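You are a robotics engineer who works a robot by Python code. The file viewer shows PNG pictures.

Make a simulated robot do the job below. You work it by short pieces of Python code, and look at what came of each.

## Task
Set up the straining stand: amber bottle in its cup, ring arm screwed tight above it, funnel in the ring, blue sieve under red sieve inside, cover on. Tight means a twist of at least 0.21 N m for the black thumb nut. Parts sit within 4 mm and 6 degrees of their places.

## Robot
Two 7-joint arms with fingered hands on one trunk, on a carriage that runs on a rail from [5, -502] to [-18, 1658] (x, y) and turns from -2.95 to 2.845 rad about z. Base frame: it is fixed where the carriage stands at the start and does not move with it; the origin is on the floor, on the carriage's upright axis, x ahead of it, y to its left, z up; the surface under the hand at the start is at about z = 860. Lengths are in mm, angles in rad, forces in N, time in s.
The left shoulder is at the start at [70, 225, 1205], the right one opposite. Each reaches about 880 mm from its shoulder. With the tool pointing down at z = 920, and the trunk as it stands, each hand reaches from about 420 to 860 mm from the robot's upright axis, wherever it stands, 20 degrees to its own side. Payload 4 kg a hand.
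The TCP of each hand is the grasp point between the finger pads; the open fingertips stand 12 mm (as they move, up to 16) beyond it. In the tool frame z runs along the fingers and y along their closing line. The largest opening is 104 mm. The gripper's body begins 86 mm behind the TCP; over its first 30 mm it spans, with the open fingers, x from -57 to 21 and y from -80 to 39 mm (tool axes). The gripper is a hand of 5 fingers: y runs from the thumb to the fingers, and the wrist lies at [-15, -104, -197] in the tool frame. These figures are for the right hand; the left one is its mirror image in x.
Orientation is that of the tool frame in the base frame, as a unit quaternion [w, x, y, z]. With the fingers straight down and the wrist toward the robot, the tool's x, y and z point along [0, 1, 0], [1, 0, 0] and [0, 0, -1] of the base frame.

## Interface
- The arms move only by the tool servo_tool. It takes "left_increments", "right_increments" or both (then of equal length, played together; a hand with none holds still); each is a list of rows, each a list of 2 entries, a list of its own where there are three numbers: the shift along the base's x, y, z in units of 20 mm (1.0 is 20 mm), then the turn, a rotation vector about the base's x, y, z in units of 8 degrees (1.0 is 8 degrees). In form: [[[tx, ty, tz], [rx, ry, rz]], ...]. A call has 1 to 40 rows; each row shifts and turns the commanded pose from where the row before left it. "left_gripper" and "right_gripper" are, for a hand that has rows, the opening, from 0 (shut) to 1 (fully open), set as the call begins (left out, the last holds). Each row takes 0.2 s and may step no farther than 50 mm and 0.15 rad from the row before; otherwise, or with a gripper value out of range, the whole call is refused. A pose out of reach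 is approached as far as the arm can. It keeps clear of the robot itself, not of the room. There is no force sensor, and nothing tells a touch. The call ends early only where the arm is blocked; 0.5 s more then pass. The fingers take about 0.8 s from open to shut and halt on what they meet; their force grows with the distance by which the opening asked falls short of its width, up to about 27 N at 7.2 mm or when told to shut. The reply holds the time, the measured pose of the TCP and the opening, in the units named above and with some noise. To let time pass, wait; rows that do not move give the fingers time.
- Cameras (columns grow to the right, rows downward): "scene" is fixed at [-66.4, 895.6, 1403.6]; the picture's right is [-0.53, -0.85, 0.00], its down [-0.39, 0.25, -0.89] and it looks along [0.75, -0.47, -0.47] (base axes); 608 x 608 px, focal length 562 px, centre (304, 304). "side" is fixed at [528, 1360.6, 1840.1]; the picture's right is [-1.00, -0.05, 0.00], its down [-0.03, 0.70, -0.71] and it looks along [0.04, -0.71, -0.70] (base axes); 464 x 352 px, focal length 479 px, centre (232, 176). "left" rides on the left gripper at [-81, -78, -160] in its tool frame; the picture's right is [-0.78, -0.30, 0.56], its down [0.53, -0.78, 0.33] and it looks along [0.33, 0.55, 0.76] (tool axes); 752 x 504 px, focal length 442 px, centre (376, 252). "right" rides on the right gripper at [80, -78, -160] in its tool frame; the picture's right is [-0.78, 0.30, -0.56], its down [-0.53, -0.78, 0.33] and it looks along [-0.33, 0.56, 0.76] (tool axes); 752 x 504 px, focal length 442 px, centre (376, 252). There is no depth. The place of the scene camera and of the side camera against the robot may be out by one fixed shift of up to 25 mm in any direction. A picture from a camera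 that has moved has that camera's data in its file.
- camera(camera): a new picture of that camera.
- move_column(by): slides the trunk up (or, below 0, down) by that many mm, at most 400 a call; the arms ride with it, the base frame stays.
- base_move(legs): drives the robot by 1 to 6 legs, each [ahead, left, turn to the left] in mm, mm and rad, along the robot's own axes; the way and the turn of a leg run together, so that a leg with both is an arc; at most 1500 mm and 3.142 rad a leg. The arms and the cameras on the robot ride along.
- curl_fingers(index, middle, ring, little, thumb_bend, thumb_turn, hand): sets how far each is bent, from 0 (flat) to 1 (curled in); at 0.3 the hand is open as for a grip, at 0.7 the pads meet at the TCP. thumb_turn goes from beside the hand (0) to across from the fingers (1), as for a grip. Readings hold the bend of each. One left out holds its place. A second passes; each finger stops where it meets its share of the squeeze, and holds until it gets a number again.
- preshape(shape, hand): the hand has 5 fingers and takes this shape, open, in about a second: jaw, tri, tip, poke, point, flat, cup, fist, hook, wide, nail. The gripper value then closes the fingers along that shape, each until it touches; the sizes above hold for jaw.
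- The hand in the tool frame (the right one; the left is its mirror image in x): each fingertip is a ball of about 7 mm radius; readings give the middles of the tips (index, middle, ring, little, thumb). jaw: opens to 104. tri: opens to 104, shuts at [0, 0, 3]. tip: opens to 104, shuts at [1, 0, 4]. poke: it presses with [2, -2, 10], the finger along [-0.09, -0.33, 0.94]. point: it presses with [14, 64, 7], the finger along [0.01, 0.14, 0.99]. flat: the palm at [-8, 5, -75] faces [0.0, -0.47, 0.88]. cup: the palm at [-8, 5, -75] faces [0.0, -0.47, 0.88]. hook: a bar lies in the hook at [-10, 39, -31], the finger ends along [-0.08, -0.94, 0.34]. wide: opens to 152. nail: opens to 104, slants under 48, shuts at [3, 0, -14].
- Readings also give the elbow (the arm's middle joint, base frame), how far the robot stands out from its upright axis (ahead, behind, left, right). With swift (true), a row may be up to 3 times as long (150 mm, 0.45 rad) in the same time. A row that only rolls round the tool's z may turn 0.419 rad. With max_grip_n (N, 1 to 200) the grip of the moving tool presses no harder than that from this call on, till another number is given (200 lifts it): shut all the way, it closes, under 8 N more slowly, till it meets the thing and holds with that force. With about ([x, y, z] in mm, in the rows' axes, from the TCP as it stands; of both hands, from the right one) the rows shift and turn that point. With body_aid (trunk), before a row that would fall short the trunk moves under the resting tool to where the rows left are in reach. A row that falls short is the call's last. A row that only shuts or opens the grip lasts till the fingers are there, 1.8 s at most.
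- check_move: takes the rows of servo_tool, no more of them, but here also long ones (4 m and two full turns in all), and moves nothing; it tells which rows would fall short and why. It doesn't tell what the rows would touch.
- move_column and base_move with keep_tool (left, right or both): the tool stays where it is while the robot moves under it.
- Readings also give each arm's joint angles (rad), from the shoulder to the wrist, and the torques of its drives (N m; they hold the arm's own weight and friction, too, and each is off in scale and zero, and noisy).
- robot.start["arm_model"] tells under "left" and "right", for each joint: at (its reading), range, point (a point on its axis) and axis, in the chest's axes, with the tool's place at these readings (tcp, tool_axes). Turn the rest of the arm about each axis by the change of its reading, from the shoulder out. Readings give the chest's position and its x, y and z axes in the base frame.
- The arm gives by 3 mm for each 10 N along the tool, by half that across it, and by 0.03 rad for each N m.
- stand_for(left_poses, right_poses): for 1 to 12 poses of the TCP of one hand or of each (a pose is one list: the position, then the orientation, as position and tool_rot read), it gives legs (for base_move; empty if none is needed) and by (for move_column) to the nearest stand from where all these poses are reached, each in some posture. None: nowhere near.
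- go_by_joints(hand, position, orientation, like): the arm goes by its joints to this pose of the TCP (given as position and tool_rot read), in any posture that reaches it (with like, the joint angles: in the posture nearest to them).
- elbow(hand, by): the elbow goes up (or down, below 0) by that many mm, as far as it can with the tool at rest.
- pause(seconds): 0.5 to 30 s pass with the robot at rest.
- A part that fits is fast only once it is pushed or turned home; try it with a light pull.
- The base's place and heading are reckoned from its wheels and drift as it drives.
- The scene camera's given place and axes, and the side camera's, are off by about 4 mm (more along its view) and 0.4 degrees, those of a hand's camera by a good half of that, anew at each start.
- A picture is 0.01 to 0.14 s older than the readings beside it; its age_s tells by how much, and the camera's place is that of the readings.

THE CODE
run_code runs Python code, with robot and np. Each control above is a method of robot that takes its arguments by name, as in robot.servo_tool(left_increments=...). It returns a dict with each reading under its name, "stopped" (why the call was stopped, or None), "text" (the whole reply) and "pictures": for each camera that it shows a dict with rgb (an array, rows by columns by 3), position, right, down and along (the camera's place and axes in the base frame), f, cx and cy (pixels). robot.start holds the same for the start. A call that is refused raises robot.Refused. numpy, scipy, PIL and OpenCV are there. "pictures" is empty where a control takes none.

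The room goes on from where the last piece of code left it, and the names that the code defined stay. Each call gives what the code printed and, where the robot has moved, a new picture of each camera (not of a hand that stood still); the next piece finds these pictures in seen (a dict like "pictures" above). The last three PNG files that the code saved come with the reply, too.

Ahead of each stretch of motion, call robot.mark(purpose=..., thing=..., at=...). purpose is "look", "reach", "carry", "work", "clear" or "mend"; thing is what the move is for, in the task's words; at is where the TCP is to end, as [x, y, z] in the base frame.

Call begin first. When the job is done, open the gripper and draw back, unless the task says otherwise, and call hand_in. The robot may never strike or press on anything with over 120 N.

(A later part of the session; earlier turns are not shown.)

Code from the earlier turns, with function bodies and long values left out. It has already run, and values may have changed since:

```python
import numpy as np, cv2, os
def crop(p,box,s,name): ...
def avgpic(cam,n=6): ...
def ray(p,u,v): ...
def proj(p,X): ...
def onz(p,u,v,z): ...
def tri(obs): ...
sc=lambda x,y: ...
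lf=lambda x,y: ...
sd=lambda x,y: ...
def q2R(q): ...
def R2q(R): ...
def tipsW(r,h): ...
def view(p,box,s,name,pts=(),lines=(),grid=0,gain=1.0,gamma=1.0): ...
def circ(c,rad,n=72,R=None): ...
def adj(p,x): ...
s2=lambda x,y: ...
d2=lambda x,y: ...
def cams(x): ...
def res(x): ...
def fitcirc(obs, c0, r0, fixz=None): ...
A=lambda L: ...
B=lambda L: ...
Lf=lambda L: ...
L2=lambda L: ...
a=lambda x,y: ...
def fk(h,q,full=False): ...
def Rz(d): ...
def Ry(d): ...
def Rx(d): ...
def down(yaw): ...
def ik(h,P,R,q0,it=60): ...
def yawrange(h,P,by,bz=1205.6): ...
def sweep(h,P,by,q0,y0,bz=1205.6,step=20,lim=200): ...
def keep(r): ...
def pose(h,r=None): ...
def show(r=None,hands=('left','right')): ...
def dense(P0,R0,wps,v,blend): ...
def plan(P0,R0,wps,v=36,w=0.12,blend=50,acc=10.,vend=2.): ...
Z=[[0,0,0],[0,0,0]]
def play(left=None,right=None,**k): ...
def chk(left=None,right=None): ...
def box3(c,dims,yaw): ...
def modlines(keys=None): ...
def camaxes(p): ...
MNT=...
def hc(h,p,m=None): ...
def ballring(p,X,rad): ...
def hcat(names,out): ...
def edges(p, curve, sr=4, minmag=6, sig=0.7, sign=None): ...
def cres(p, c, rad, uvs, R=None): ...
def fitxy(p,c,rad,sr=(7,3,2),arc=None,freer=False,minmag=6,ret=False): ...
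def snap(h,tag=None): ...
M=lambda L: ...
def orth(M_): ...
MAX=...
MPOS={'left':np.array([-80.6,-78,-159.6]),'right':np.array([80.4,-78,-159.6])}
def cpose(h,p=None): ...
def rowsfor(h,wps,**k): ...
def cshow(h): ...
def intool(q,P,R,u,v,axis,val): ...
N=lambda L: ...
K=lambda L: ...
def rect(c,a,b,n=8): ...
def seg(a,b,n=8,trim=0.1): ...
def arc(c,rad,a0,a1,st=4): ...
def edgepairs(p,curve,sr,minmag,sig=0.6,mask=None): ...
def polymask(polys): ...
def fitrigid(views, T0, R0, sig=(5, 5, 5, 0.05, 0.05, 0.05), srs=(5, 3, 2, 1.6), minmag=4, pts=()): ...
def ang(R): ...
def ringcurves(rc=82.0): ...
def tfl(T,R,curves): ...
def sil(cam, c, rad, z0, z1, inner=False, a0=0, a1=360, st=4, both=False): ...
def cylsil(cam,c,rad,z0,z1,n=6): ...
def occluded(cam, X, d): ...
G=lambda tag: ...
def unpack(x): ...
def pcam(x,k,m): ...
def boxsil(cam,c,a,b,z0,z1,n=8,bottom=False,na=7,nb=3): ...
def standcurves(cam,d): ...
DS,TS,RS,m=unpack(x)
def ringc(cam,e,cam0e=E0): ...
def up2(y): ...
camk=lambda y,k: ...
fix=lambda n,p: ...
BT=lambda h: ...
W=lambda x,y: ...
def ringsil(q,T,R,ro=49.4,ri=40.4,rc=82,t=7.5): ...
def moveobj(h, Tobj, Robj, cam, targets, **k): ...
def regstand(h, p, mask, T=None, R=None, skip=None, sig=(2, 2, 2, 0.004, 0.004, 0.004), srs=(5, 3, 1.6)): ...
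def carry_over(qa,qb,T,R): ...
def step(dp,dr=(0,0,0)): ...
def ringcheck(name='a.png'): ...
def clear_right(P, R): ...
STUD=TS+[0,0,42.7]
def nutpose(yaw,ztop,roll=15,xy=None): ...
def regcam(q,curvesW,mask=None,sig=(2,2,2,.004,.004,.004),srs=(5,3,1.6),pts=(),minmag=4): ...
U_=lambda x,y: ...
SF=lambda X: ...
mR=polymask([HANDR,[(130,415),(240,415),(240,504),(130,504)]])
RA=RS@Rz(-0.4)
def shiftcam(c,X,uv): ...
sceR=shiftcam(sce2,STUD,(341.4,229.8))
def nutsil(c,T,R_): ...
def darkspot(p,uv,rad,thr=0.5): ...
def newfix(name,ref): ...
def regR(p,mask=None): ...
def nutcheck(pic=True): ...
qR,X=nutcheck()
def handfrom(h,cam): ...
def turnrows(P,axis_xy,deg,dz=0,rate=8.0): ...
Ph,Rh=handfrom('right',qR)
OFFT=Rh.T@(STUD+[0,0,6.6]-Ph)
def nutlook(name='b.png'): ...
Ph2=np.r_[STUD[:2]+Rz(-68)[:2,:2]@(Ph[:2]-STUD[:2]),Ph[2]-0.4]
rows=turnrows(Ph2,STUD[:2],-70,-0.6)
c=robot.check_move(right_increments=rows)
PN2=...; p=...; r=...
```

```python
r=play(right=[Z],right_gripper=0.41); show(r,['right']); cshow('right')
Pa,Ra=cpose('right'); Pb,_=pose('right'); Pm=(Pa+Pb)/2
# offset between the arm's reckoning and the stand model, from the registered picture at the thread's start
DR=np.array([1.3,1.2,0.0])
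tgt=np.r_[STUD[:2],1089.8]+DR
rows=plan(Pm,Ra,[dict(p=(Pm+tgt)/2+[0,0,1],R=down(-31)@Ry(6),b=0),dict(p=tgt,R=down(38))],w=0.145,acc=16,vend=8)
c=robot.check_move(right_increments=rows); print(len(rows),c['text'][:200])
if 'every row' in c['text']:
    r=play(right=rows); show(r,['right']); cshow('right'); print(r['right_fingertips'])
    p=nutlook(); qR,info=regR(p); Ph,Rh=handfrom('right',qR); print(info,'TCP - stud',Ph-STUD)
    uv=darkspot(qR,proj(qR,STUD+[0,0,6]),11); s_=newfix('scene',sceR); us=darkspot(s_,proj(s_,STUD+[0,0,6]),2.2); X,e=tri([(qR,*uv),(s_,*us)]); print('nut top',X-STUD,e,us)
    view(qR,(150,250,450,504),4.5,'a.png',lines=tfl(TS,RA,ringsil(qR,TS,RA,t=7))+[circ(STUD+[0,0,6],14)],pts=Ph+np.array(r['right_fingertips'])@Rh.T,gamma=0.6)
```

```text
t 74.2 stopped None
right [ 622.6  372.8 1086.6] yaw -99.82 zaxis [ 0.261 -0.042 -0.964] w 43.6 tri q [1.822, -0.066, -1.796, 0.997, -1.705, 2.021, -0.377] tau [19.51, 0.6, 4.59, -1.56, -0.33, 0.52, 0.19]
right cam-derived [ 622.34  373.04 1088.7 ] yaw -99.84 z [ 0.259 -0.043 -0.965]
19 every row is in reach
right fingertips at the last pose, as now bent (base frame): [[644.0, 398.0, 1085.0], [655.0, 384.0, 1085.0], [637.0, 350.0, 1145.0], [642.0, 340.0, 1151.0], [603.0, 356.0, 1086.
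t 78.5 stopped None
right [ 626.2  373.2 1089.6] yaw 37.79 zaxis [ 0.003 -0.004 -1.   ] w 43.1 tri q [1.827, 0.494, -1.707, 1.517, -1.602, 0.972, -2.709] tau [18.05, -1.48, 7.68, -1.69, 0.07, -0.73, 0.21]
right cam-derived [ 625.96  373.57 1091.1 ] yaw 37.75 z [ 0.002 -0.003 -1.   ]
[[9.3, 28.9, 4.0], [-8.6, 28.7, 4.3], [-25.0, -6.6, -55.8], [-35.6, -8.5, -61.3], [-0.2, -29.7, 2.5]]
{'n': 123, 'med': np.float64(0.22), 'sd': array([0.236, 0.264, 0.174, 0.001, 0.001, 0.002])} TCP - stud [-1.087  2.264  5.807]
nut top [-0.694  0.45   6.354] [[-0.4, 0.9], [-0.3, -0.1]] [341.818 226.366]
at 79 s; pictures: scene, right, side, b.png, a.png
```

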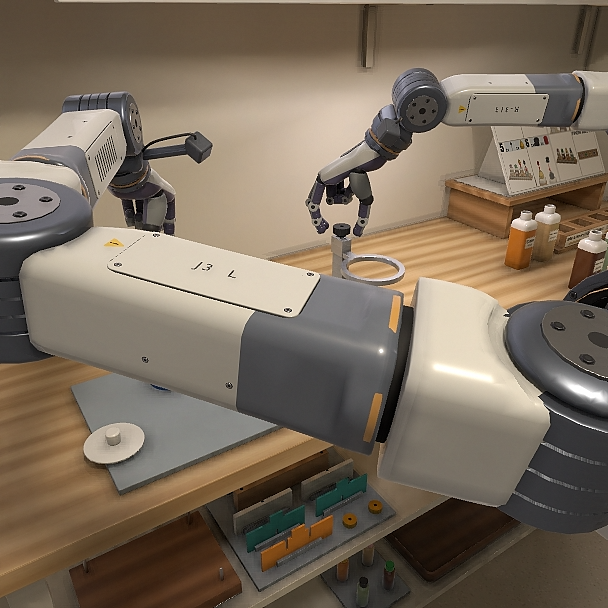

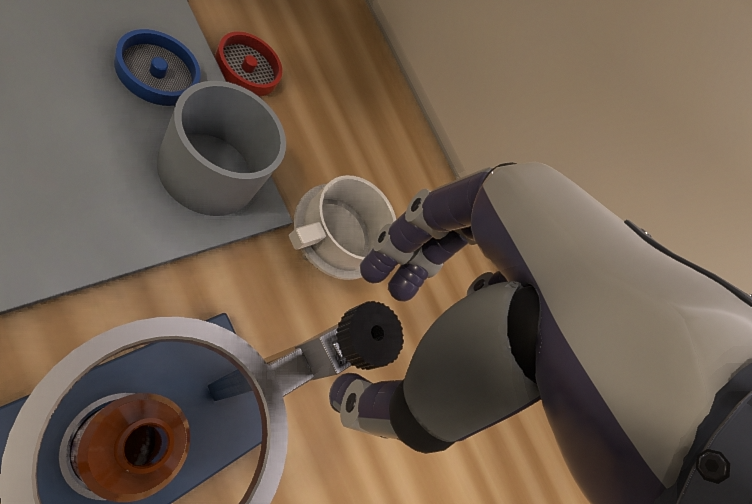

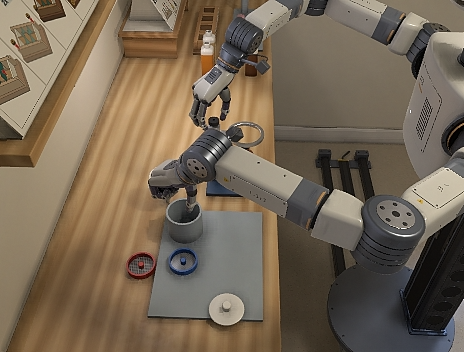

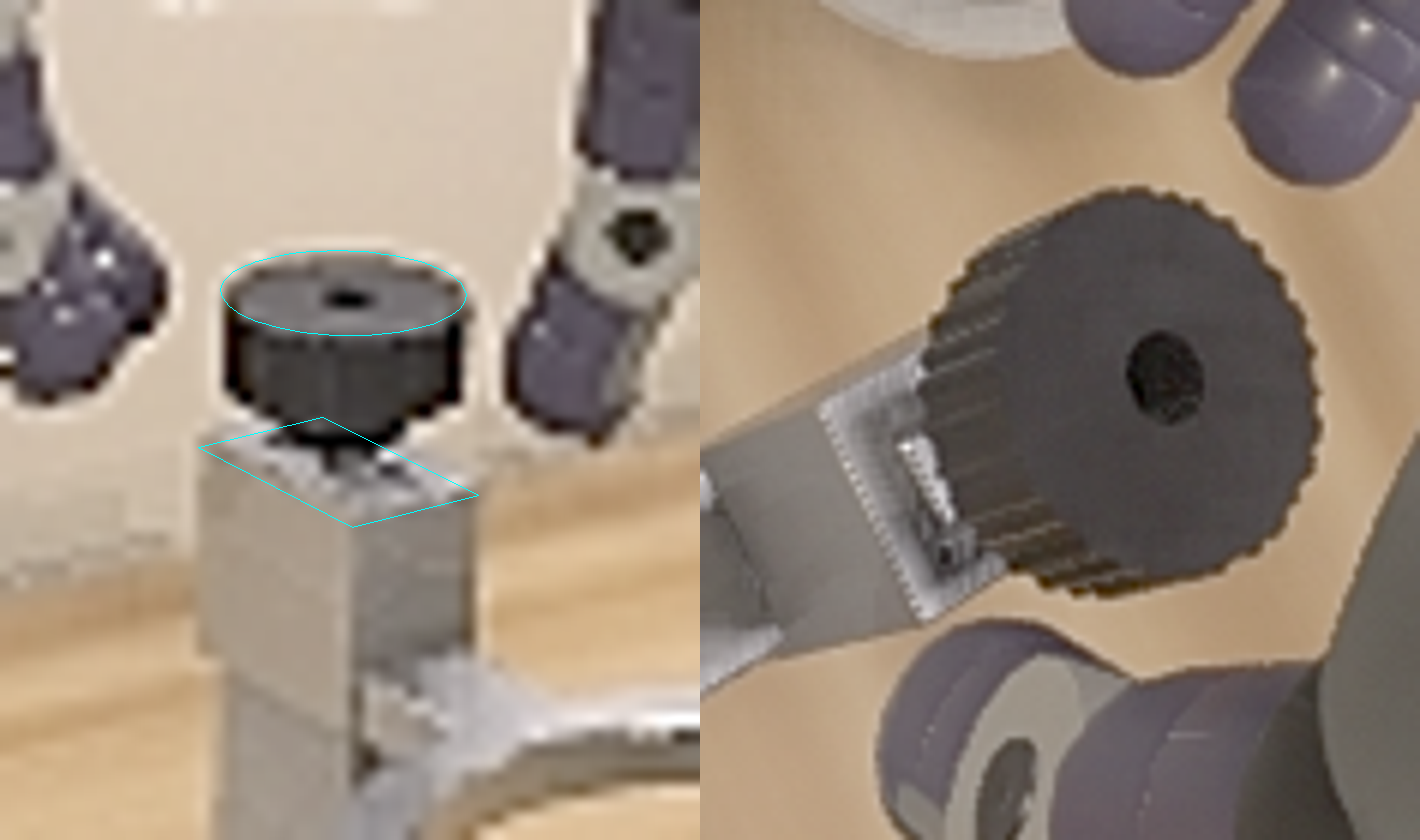

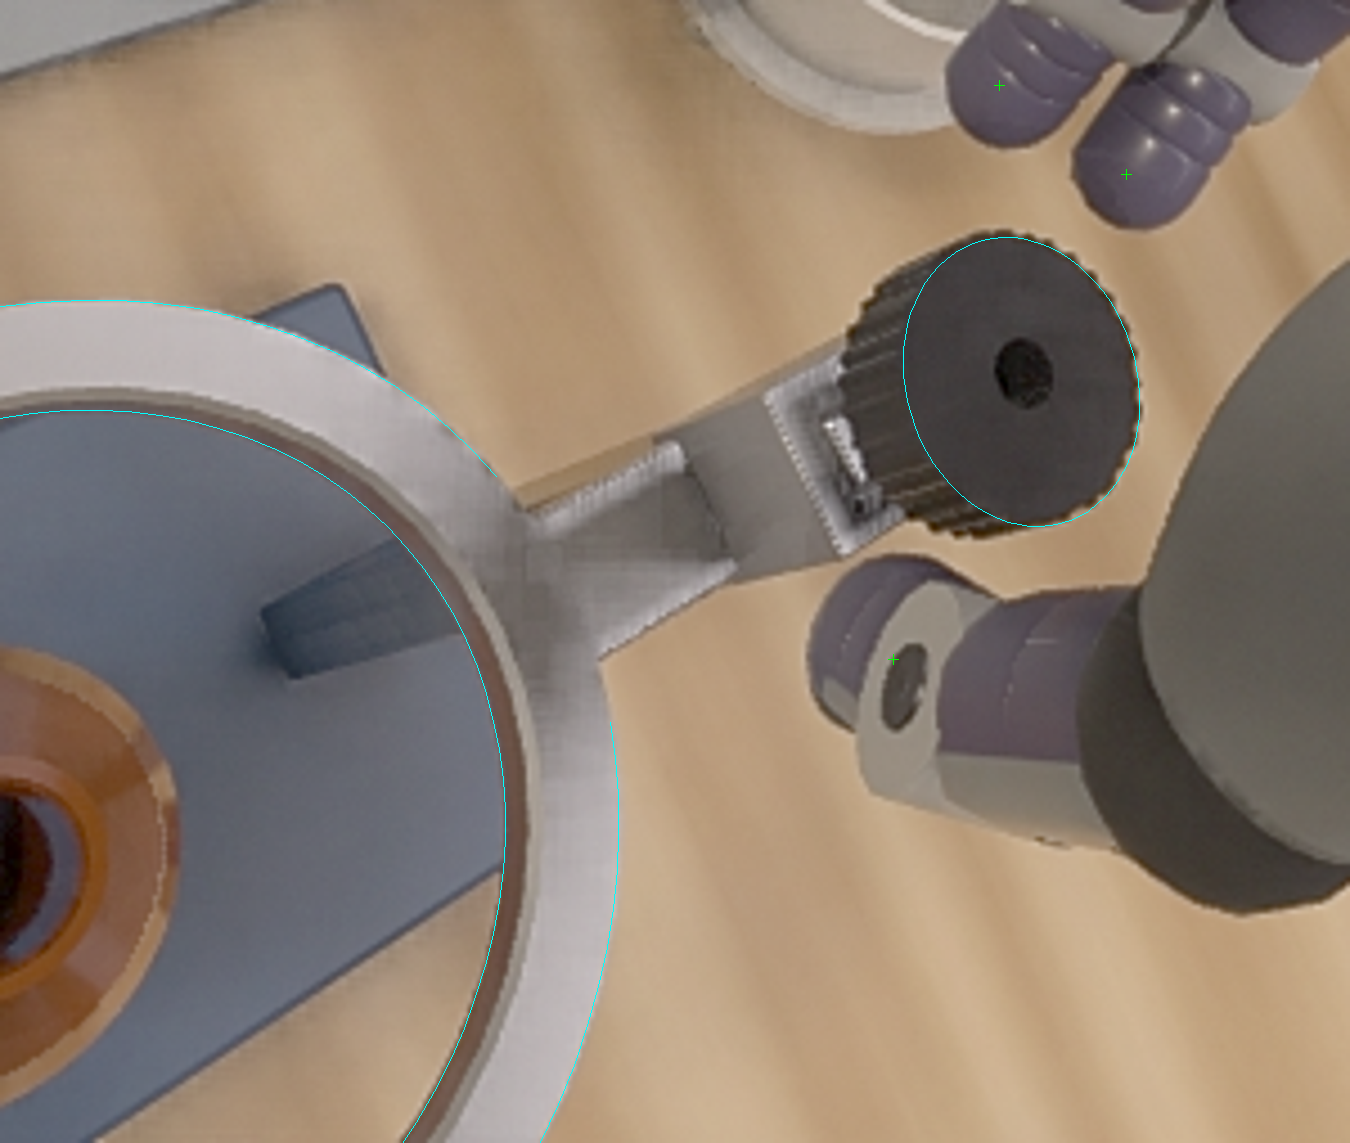

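```python
def rollrows(deg,rate=12.):
    n=int(np.ceil(abs(deg)/rate))+1; w_=np.ones(n); w_[0]=w_[-1]=0.5; w_/=w_.sum()
    return [step((0,0,0),(0,0,deg*f_)) for f_ in w_]
for d_ in(8,14,20,-138,-146,-154,-162):
    try:
        c=robot.check_move(right_increments=rollrows(d_)); print(d_,c['text'][:220].split('right fingertips')[0].strip())
    except robot.Refused as e: print(d_,'refused',e)
robot.mark(purpose='work',thing='black thumb nut',at=(STUD+[0,0,4.5]).tolist())
r=play(right=[step((0.7,-1.9,-1.0))]); r=play(right=[Z],right_gripper=0.0,max_grip_n=15); show(r,['right']); print(r['right_fingertips'])
pA=nutlook('a.png')
r=play(right=rollrows(-140)); show(r,['right']); print(r['right_fingertips'])
pB=nutlook('b.png')
```

```text
8 every row is in reach
14 right hand would fall short: row 3 (row 3: joint 7 at its end (1 is at the shoulder); short by 1.0 mm and 0.052 rad; another posture of the arm reaches the last pose; with body_aid the robot looks for a place from which
20 right hand would fall short: row 2, 3 (row 2: joint 7 at its end (1 is at the shoulder); short by 0.0 mm and 0.07 rad; another posture of the arm reaches the last pose; with body_aid the robot looks for a place from whic
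-138 every row is in reach
-146 every row is in reach
-154 right hand would fall short: row 14 (row 14: the arm would meet the robot's body; short by 0.0 mm and 0.157 rad; no clear posture reaches the last pose from here; it does with the tool turned by [0.471, -0.227, 0.0] rad
-162 right hand would fall short: row 14, 15 (row 14: the arm would meet the robot's body; short by 1.0 mm and 0.192 rad; no clear posture reaches the last pose from here; it does with the tool turned by [0.436, -0.297, 0.0]
t 80.6 stopped None
right [ 628.3  371.3 1087.7] yaw 37.64 zaxis [ 0.002 -0.001 -1.   ] w 20.2 tri q [1.826, 0.497, -1.707, 1.517, -1.602, 0.97, -2.712] tau [18.11, -1.63, 7.37, -1.28, 0.12, -0.38, 0.14]
[[9.1, 17.4, 5.5], [-8.9, 14.1, 4.9], [-25.0, -6.6, -55.8], [-35.6, -8.5, -61.3], [-0.2, -22.4, 3.0]]
t 83.7 stopped None
right [ 623.8  370.1 1087.2] yaw -102.06 zaxis [-0.003 -0.006 -1.   ] w 17.4 tri q [1.862, -0.246, -2.108, 0.562, -1.325, 2.026, -0.731] tau [22.56, 1.04, 2.13, -4.78, -1.4, -0.95, 0.5]
[[8.3, 15.1, 3.7], [-8.9, 14.1, 4.9], [-25.0, -3.7, -65.3], [-37.1, -5.1, -70.2], [-0.9, -19.3, 2.2]]
at 84 s; pictures: scene, right, side, a.png, b.png
```

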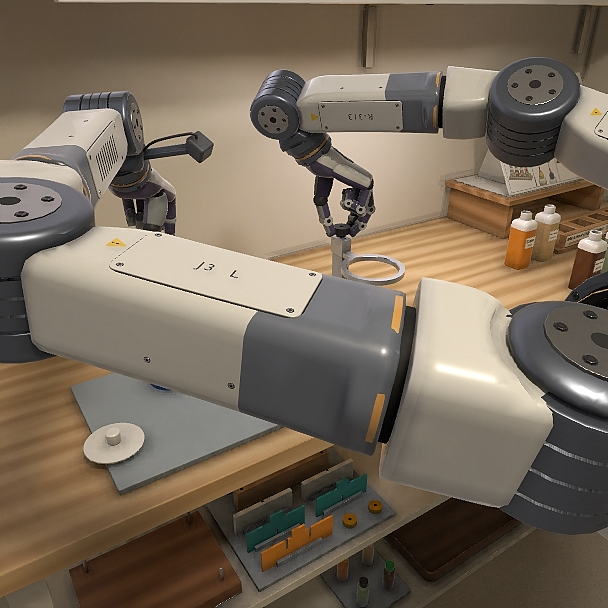

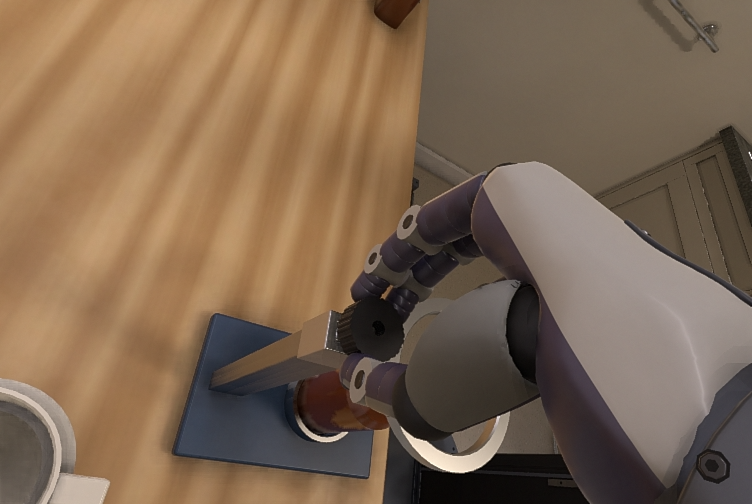

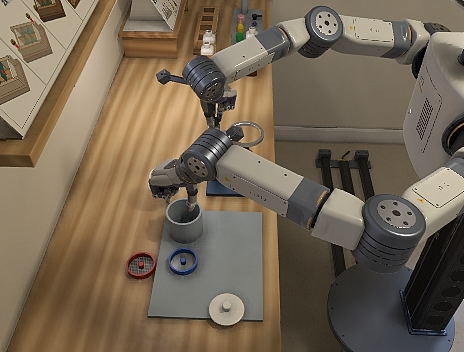

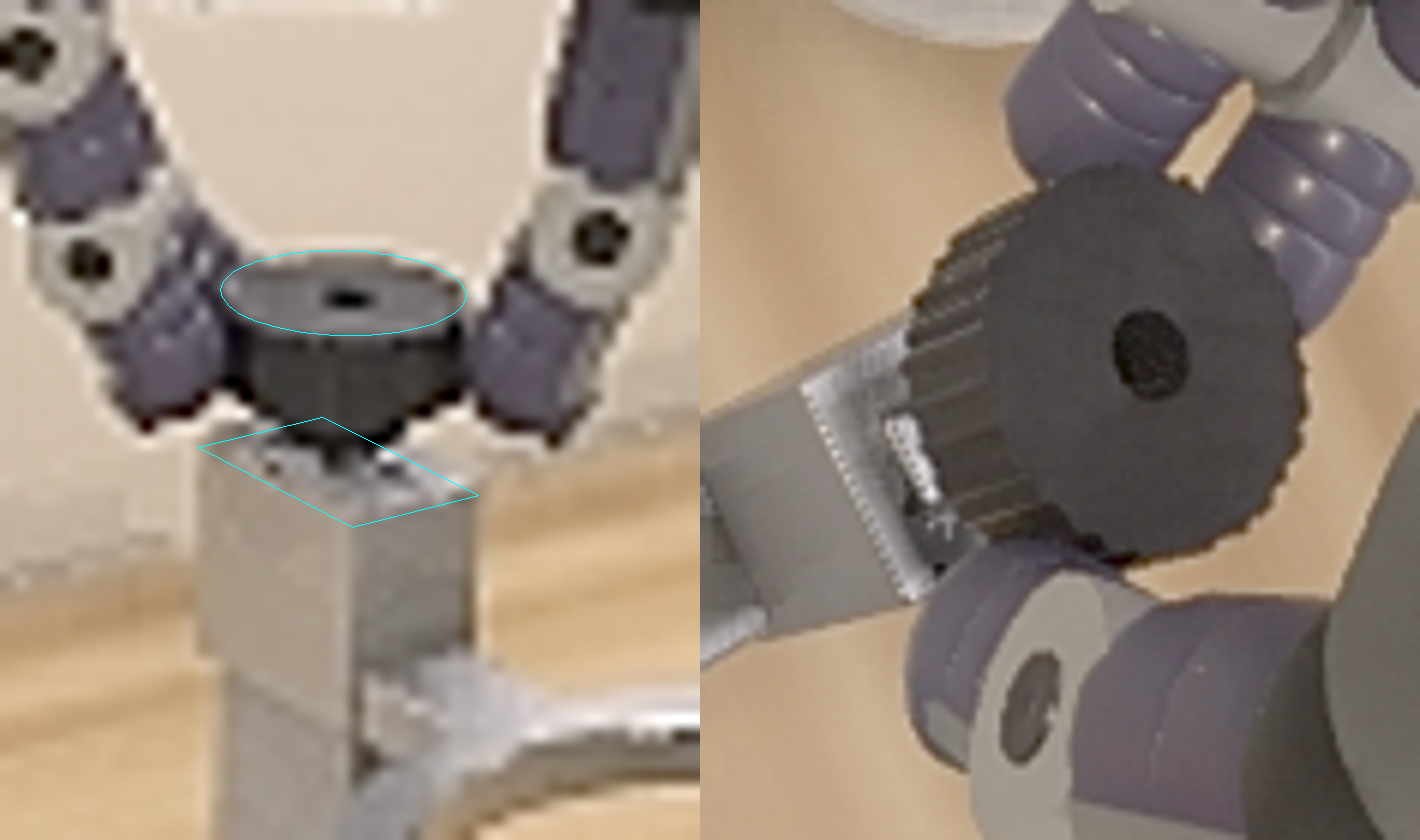

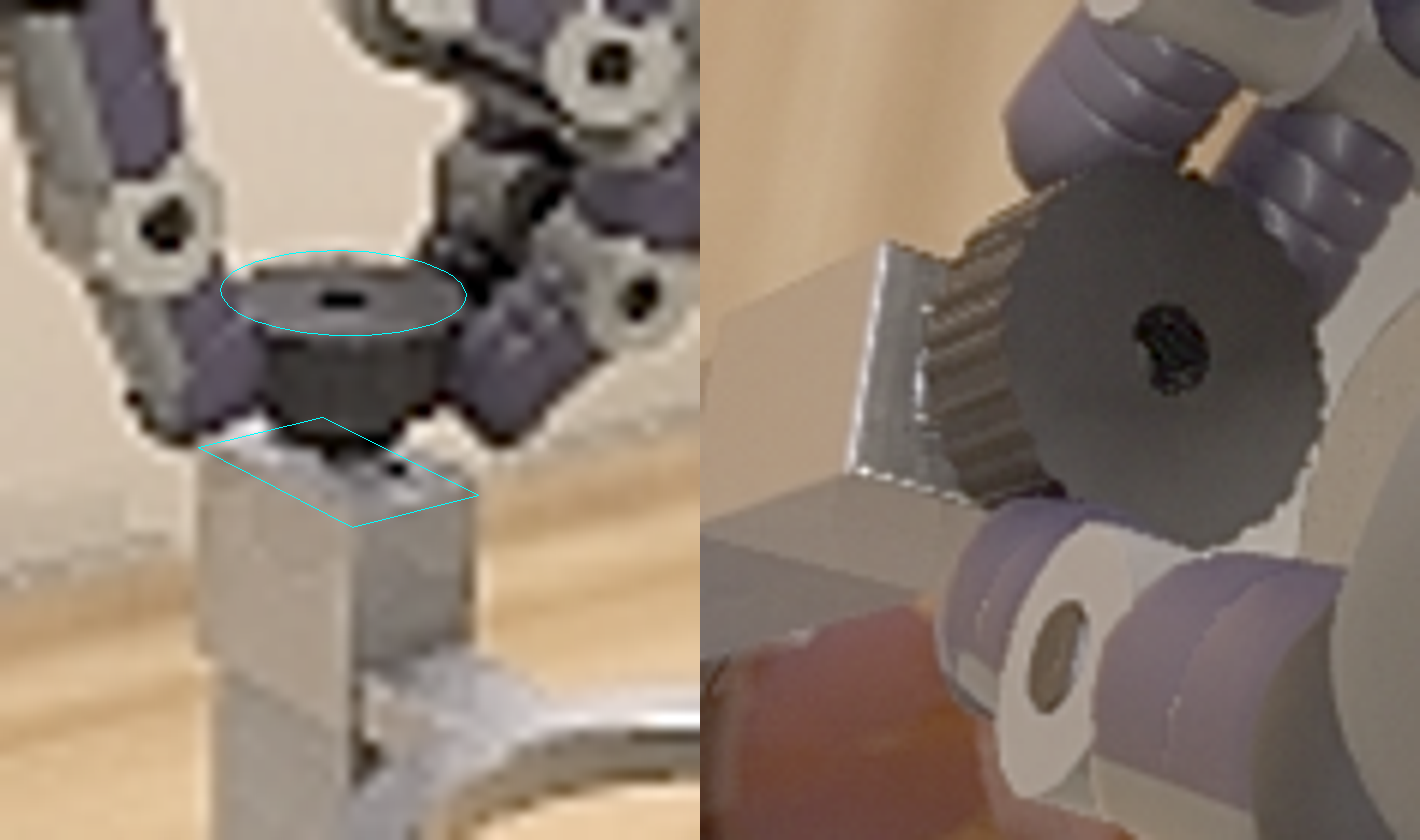

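```python
r=play(right=[Z],right_gripper=0.41); show(r,['right'])
r=play(right=rollrows(146,16)); show(r,['right'])
def measure(pic=True):
    p=snap('right'); qR,info=regR(p); Ph,Rh=handfrom('right',qR); s_=newfix('scene',sceR)
    uv=darkspot(qR,proj(qR,STUD+[0,0,5]),11); us=darkspot(s_,proj(s_,STUD+[0,0,5]),2.2); X,e=tri([(qR,*uv),(s_,*us)])
    print('TCP - stud',(Ph-STUD).round(2),'nut top',(X-STUD).round(2),'cam shift',(qR['position']-np.array(hc('right',p)['position'])).round(1),info['med'])
    if pic:
        view(s_,(317,205,367,265),14,'b1.png',gamma=0.7,lines=tfl(np.r_[STUD[:2],STUD[2]+6.6],np.eye(3),[circ((0,0,0),14)])+tfl(TS,RS,box3((0,0,13.75),(30,18,27.5),0)[1:2]))
        view(qR,(300,270,420,410),6,'b2.png',gamma=0.55); hcat(['b1.png','b2.png'],'b.png')
    return qR,Ph,Rh,X,s_
qR,Ph,Rh,X,s_=measure(); SC=[s_['rgb']]
view(s_,(325,215,415,290),12,'a.png',lines=tfl(TS,RA,ringsil(s_,TS,RA,t=7)+box3((0,0,-30),(27.2,13.2,60),0)),gamma=0.7)
```

```text
t 85.1 stopped None
right [ 627.3  371.7 1087.9] yaw -101.82 zaxis [ 0.002 -0.002 -1.   ] w 44.2 tri q [1.862, -0.25, -2.11, 0.552, -1.326, 2.023, -0.742] tau [19.73, 1.74, 1.86, -3.15, -0.29, 0.51, 0.14]
t 87.8 stopped None
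right [ 627.4  372.1 1087.5] yaw 43.84 zaxis [ 0.002 -0.001 -1.   ] w 44.1 tri q [1.805, 0.501, -1.686, 1.485, -1.524, 0.958, -2.882] tau [18.42, -1.62, 8.17, -1.35, 0.09, -0.69, 0.2]
TCP - stud [0.09 1.07 4.27] nut top [-1.1   0.64  6.32] cam shift [-5.1  3.2 -2.8] 0.19
at 88 s; pictures: scene, right, side, b.png, a.png
```

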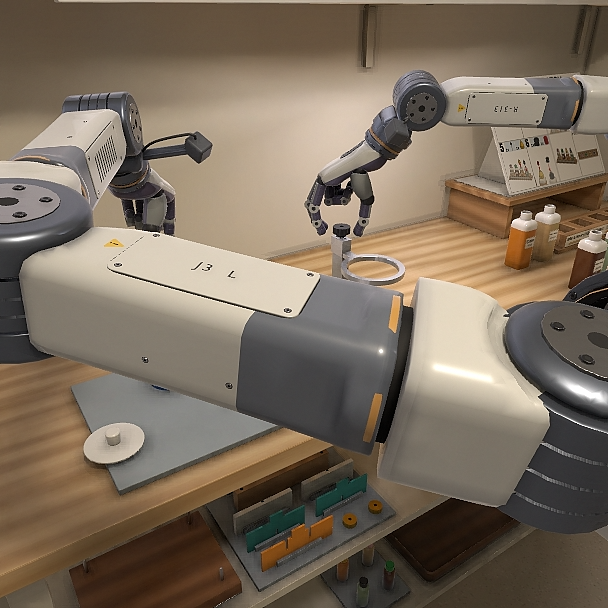

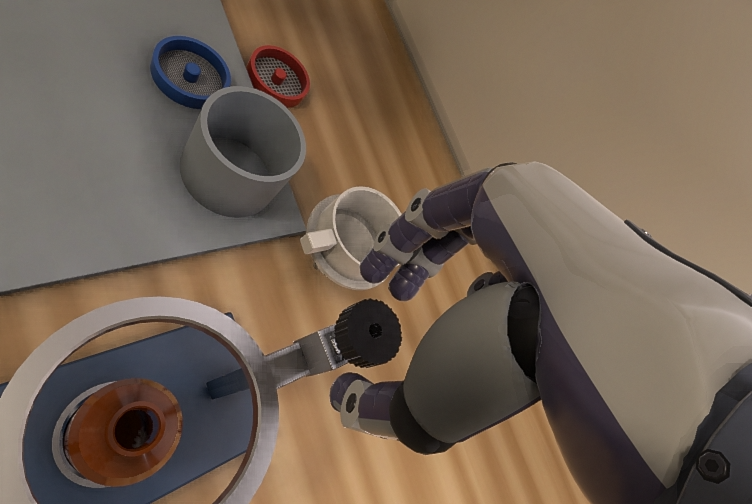

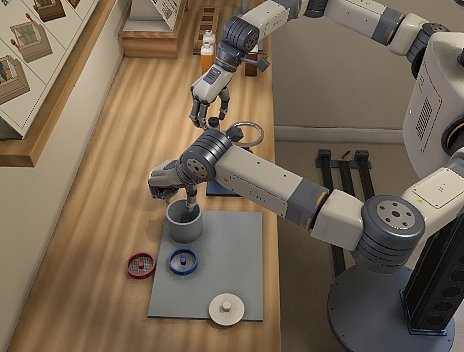

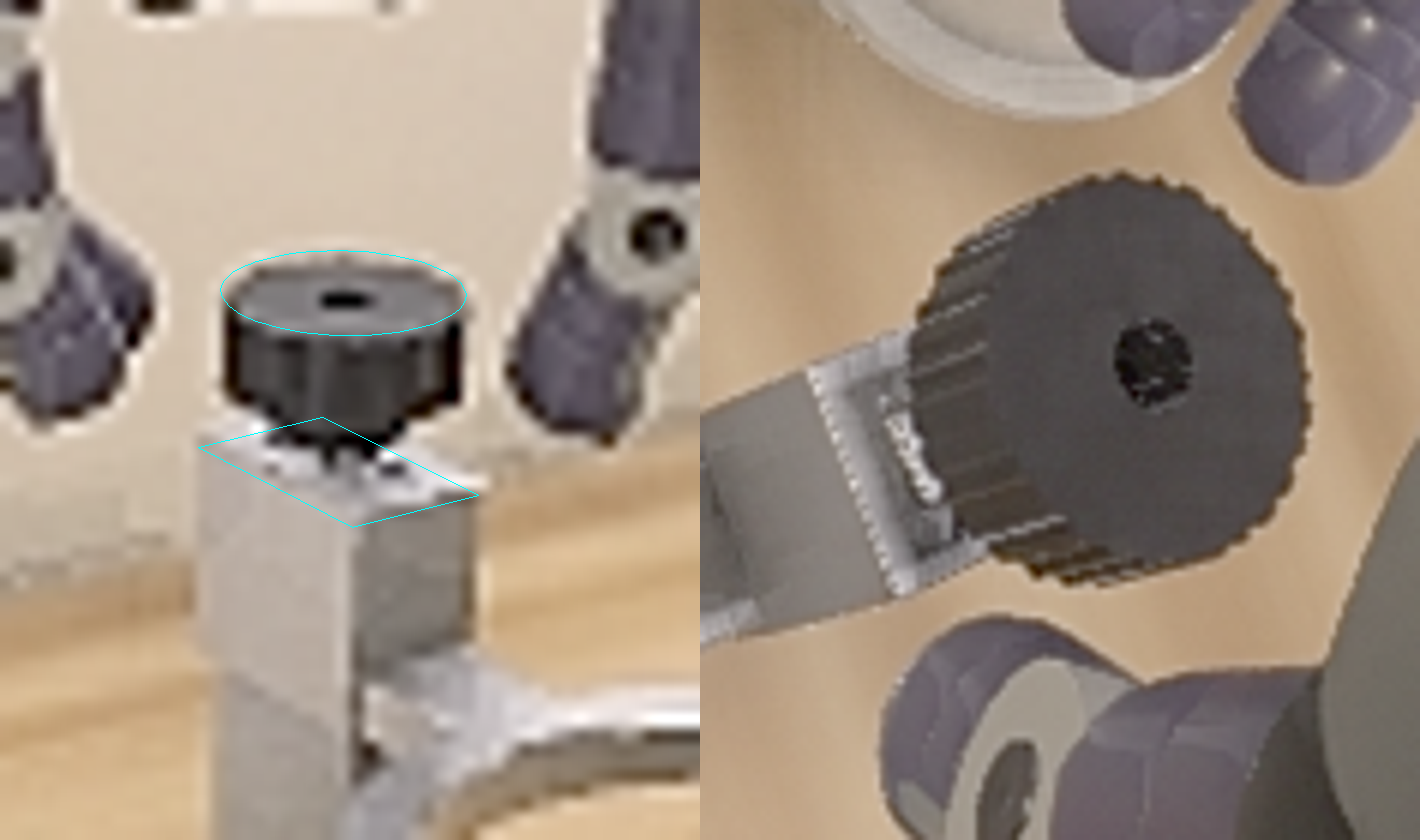

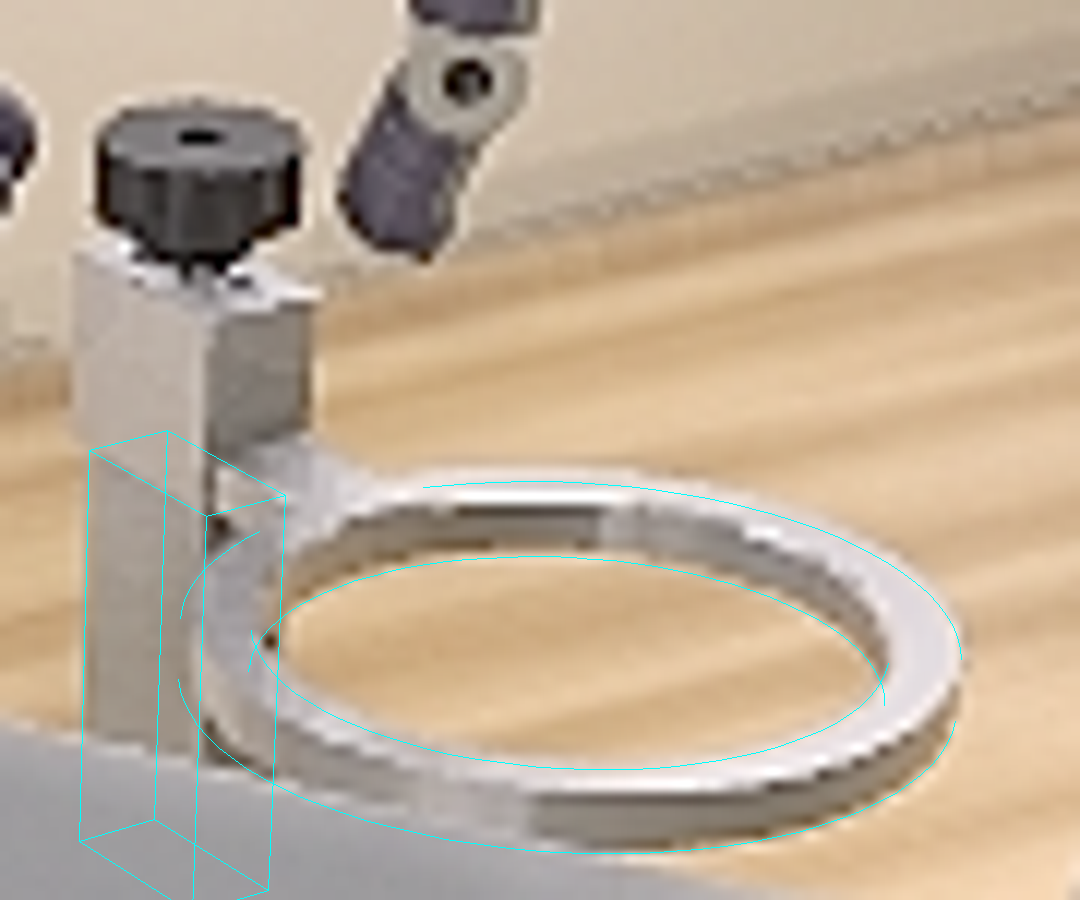

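```python
pC=snap('right'); print(darkspot(s_,proj(s_,STUD+[0,0,5]),2.2))
def ringonly(p):
    q=hc('right',p); T,R_=TS.copy(),RA.copy()
    for k in range(2):
        curv=ringsil(q,T,R_,t=7)+[seg((-16,7.8,7),(-32,7.8,7),5),seg((-15,9,28),(-15,9,9),4),seg((-15,-9,28),(-15,-9,9),4),seg((-15,9,28),(-8,9,28),3),seg((-15,-9,28),(-10,-9,28),3)]
        T,R_,info=fitrigid([(q,curv,mR)],T,R_,sig=(4,4,4,.004,.004,.05),srs=(7,4,2,1.5) if k==0 else (2,1.5))
    return q,T,R_,curv,info
for nm,p_ in[('overstud',G('overstud')),('A',pA),('C',pC)]:
    q,T,R_,curv,info=ringonly(p_); uv=darkspot(q,(376,330) if nm!='overstud' else (366,323),11)
    zs=np.linspace(40,75,351); e=np.linalg.norm(proj(q,T+np.outer(zs,R_[:,2]))-uv,axis=1)
    print(nm,'ring',(T-TS).round(2),ang(R_),info['med'],'nut top z',zs[e.argmin()]-42.7,e.min().round(2))
    if nm!='overstud': view(q,(295,290,415,385),6,nm+'.png',gamma=0.5,lines=tfl(T,R_,curv))
hcat(['A.png','C.png'],'a.png')
view(hc('right',pB),(160,290,460,490),4.5,'b.png',lines=tfl(TS,RS,box3((-59.7,0,-174),(167.6,108,12),0)[1:2]+[circ((-81.55,0,-148.55),32)]),gamma=0.7)
view(hc('right',PN2),(220,300,470,504),4.5,'c.png',lines=tfl(TS,RS,box3((-59.7,0,-174),(167.6,108,12),0)[1:2]+[circ((-81.55,0,-148.55),32)]),gamma=0.7)
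```

```text
[341.863 226.499]
overstud ring [0.42 1.38 0.44] [-0.53 -0.36  0.82] 0.29 nut top z 27.200000000000003 0.04
A ring [1.26 0.78 0.3 ] [-0.07  0.22  1.21] 0.27 nut top z 6.199999999999996 0.07
C ring [ 1.23 -0.19  1.45] [-0.07  0.13  1.63] 0.28 nut top z 5.599999999999994 0.24
at 88 s; pictures: a.png, b.png, c.png
```

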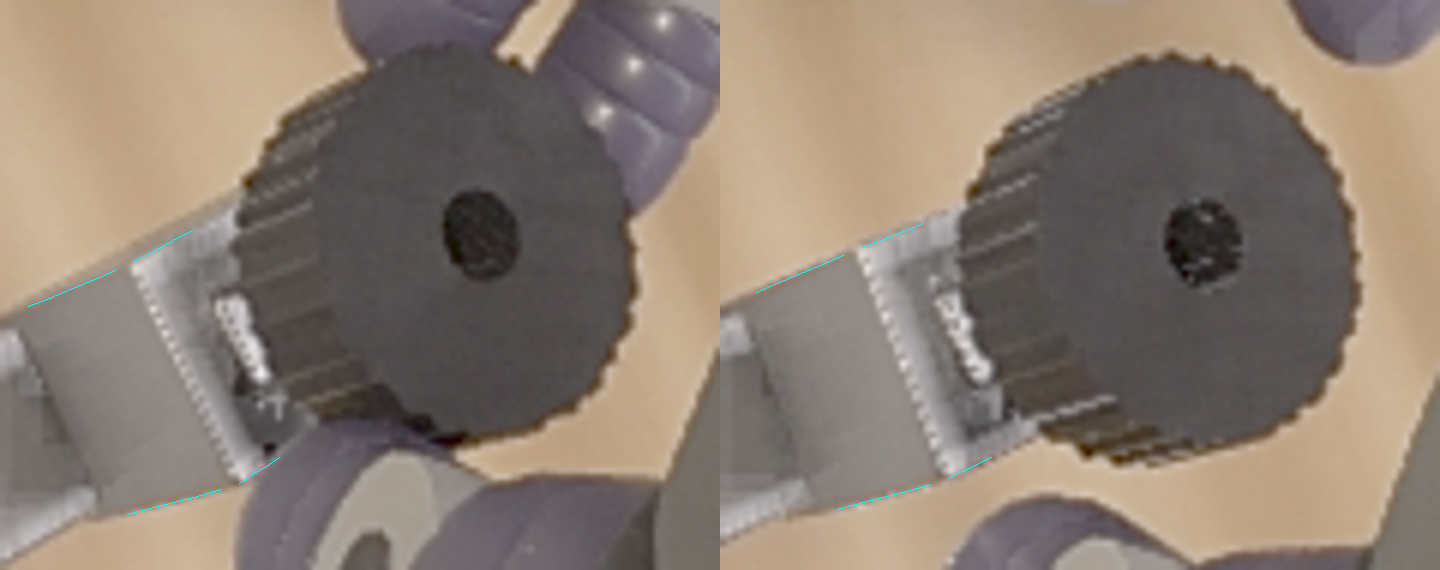

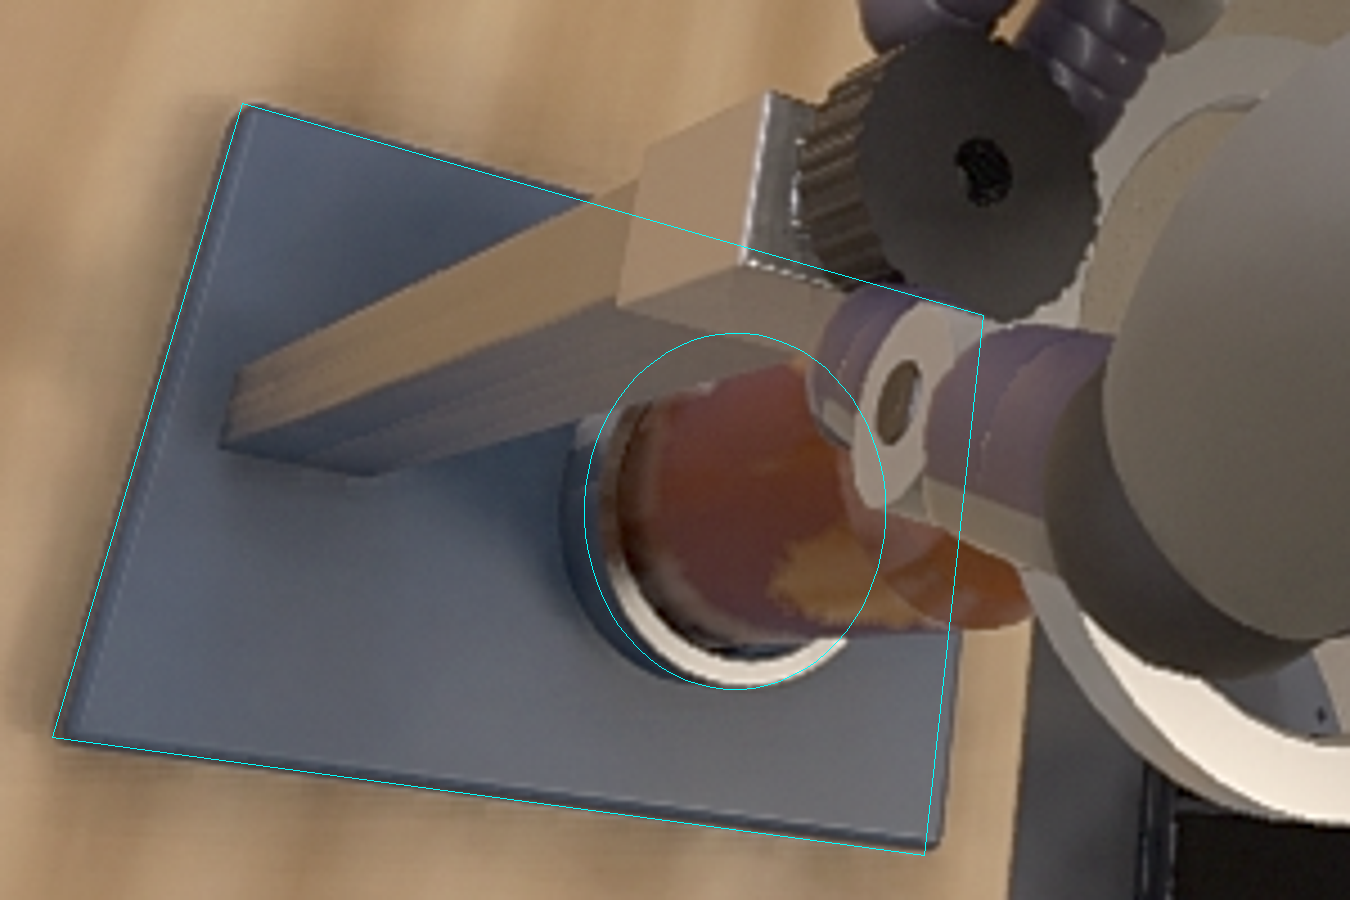

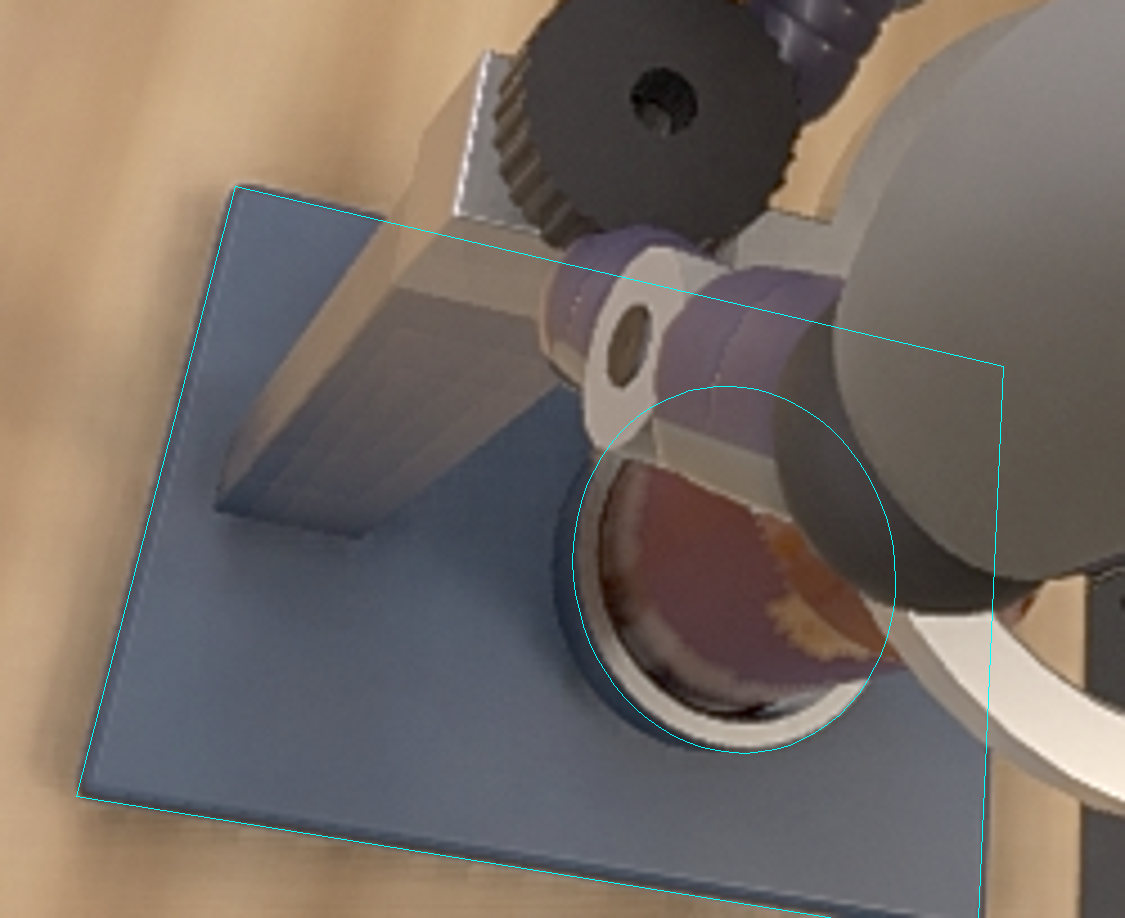

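```python
def nutinhand(p):
    q,T,R_,curv,info=ringonly(p); uv=darkspot(q,(376,330),11)
    zs=np.linspace(38,55,341); e=np.linalg.norm(proj(q,T+np.outer(zs,R_[:,2]))-uv,axis=1); z=zs[e.argmin()]
    Ph,Rh=handfrom('right',q); X=onz(q,*uv,T[2]+z)
    return z-42.7,X-Ph,ang(R_)[2]
print(nutinhand(pC))
def stroke(deg=-140,grip=15):
    r=play(right=[Z],right_gripper=0.0,max_grip_n=grip); a=snap('right'); t0=r['right_fingertips']
    r=play(right=rollrows(deg,11)); b=snap('right')
    print('end',r['stopped'],'w',r['right_grip_width'],'tips',np.array(r['right_fingertips'])[[0,1,4]].tolist(),'tau',r['right_joint torques'])
    view(a,(325,275,425,400),6,'s1.png',gamma=0.5); view(b,(325,275,425,400),6,'s2.png',gamma=0.5); hcat(['s1.png','s2.png'],'a.png')
    return a,b
def back(deg=140):
    r=play(right=[Z],right_gripper=0.41); print('free tau',r['right_joint torques'])
    r=play(right=rollrows(deg,16)); p=snap('right'); z,d,yw=nutinhand(p); s_=newfix('scene',sceR); SC.append(s_['rgb'])
    print('nut top %.2f'%z,'nut - TCP',d.round(2),'ring yaw',yw,'stopped',r['stopped']); return p,z,d
robot.mark(purpose='work',thing='black thumb nut',at=(STUD+[0,0,4]).tolist())
a_,b_=stroke(); pD,z,d=back()
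def scstrip(idx,name='b.png'):
    ims=[]
    for k,i in enumerate(idx):
        view({'rgb':SC[i]},(327,216,357,250),14,'t%d.png'%k,gamma=0.7); ims.append('t%d.png'%k)
    hcat(ims,name)
scstrip([0,-1])
```

```text
(np.float64(5.599999999999994), array([-0.889, -0.204,  2.291]), np.float64(1.63))
end None w 18.8 tips [[7.7, 14.9, 3.8], [-9.0, 13.0, 3.1], [0.4, -19.2, 1.8]] tau [21.63, -0.37, 3.25, -3.07, -0.58, -0.87, 0.36]
free tau [20.27, 1.84, 2.93, -2.67, -0.32, 0.57, 0.22]
nut top 5.90 nut - TCP [-1.68 -0.06  1.76] ring yaw 1.95 stopped None
at 97 s; pictures: scene, side, a.png, b.png
```

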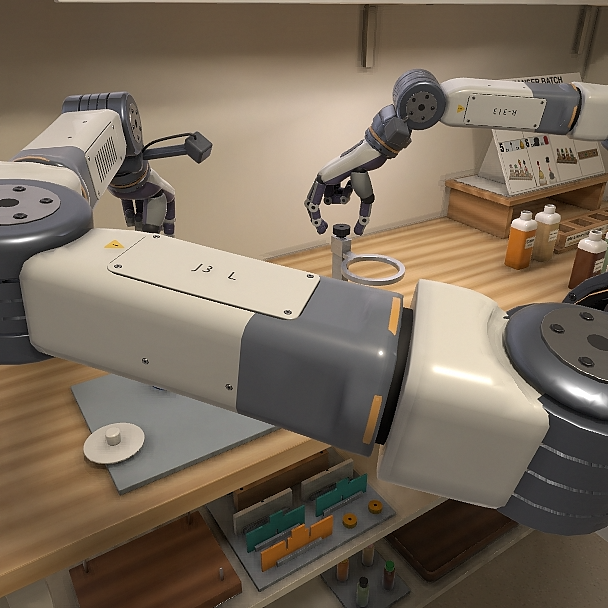

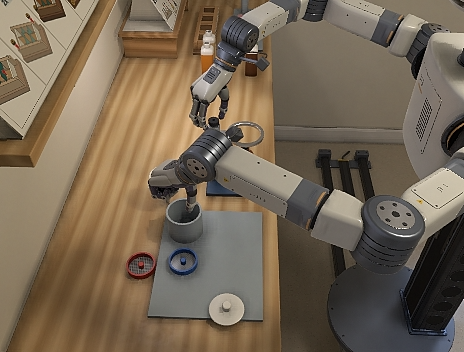

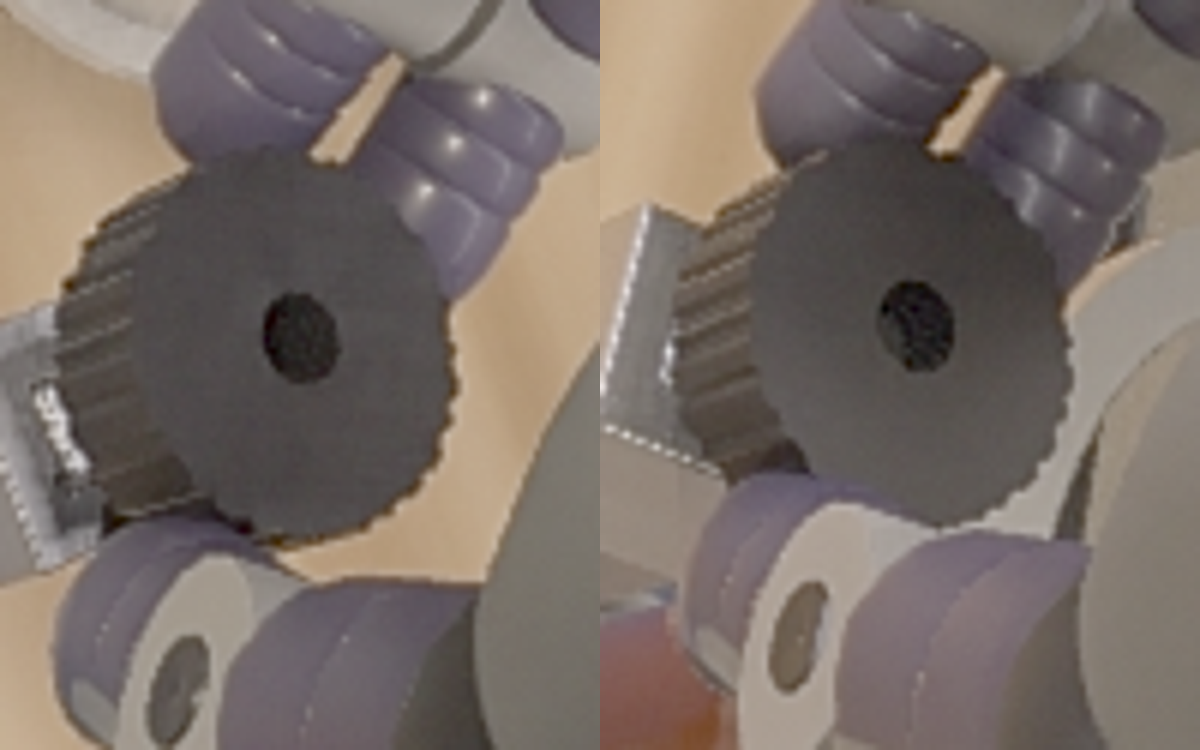

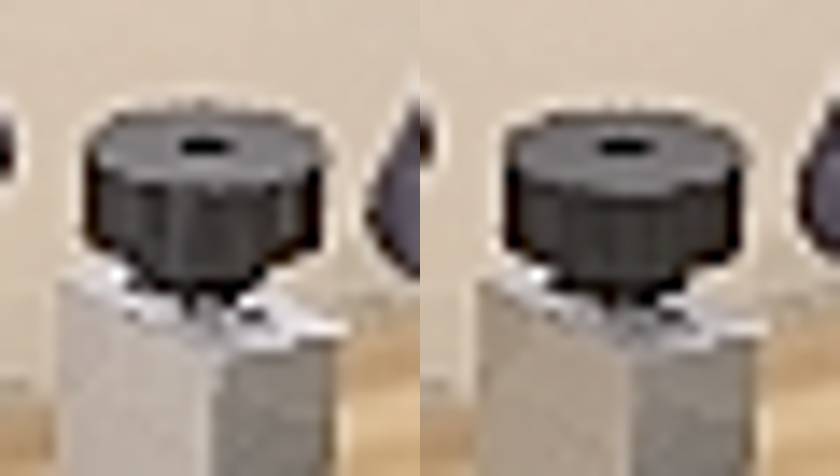

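```python
def nuttop(rgb):
    a=rgb.astype(float).mean(2); cols=slice(336,348); bg=a[219:221,cols].mean(); fg=np.median(a[225:228,336:339])
    w=(bg-a[220:226,cols])/(bg-fg); w=np.minimum(w,1.25)
    e1=226-w.sum(0).mean()
    # lower edge of the knurl's top face (bright to dark)
    col=a[226:233,338:346].mean(1); hi=col[1]; lo=col[5:].mean(); e2=227+((col[1:5]-lo)/(hi-lo)).sum()
    return round(e1,3),round(e2,3)
for s0 in SC: print(nuttop(s0)); print(s0.astype(float).mean(2)[221:242,339:345].mean(1).round(0))
```

```text
(np.float64(223.695), np.float64(229.142))
[175. 188. 136.  80.  95.  38. 107. 104.  49.  31.  35.  35.  35.  35.  36.   4.  86. 103. 128. 145. 143.]
(np.float64(224.033), np.float64(229.566))
[174. 182. 175.  59.  92.  30.  88.  89.  79.  17.  28.  28.  29.  30.  33.   6.  44.  84.  95. 115. 123.]
at 97 s; pictures: none, as the robot has not moved
```

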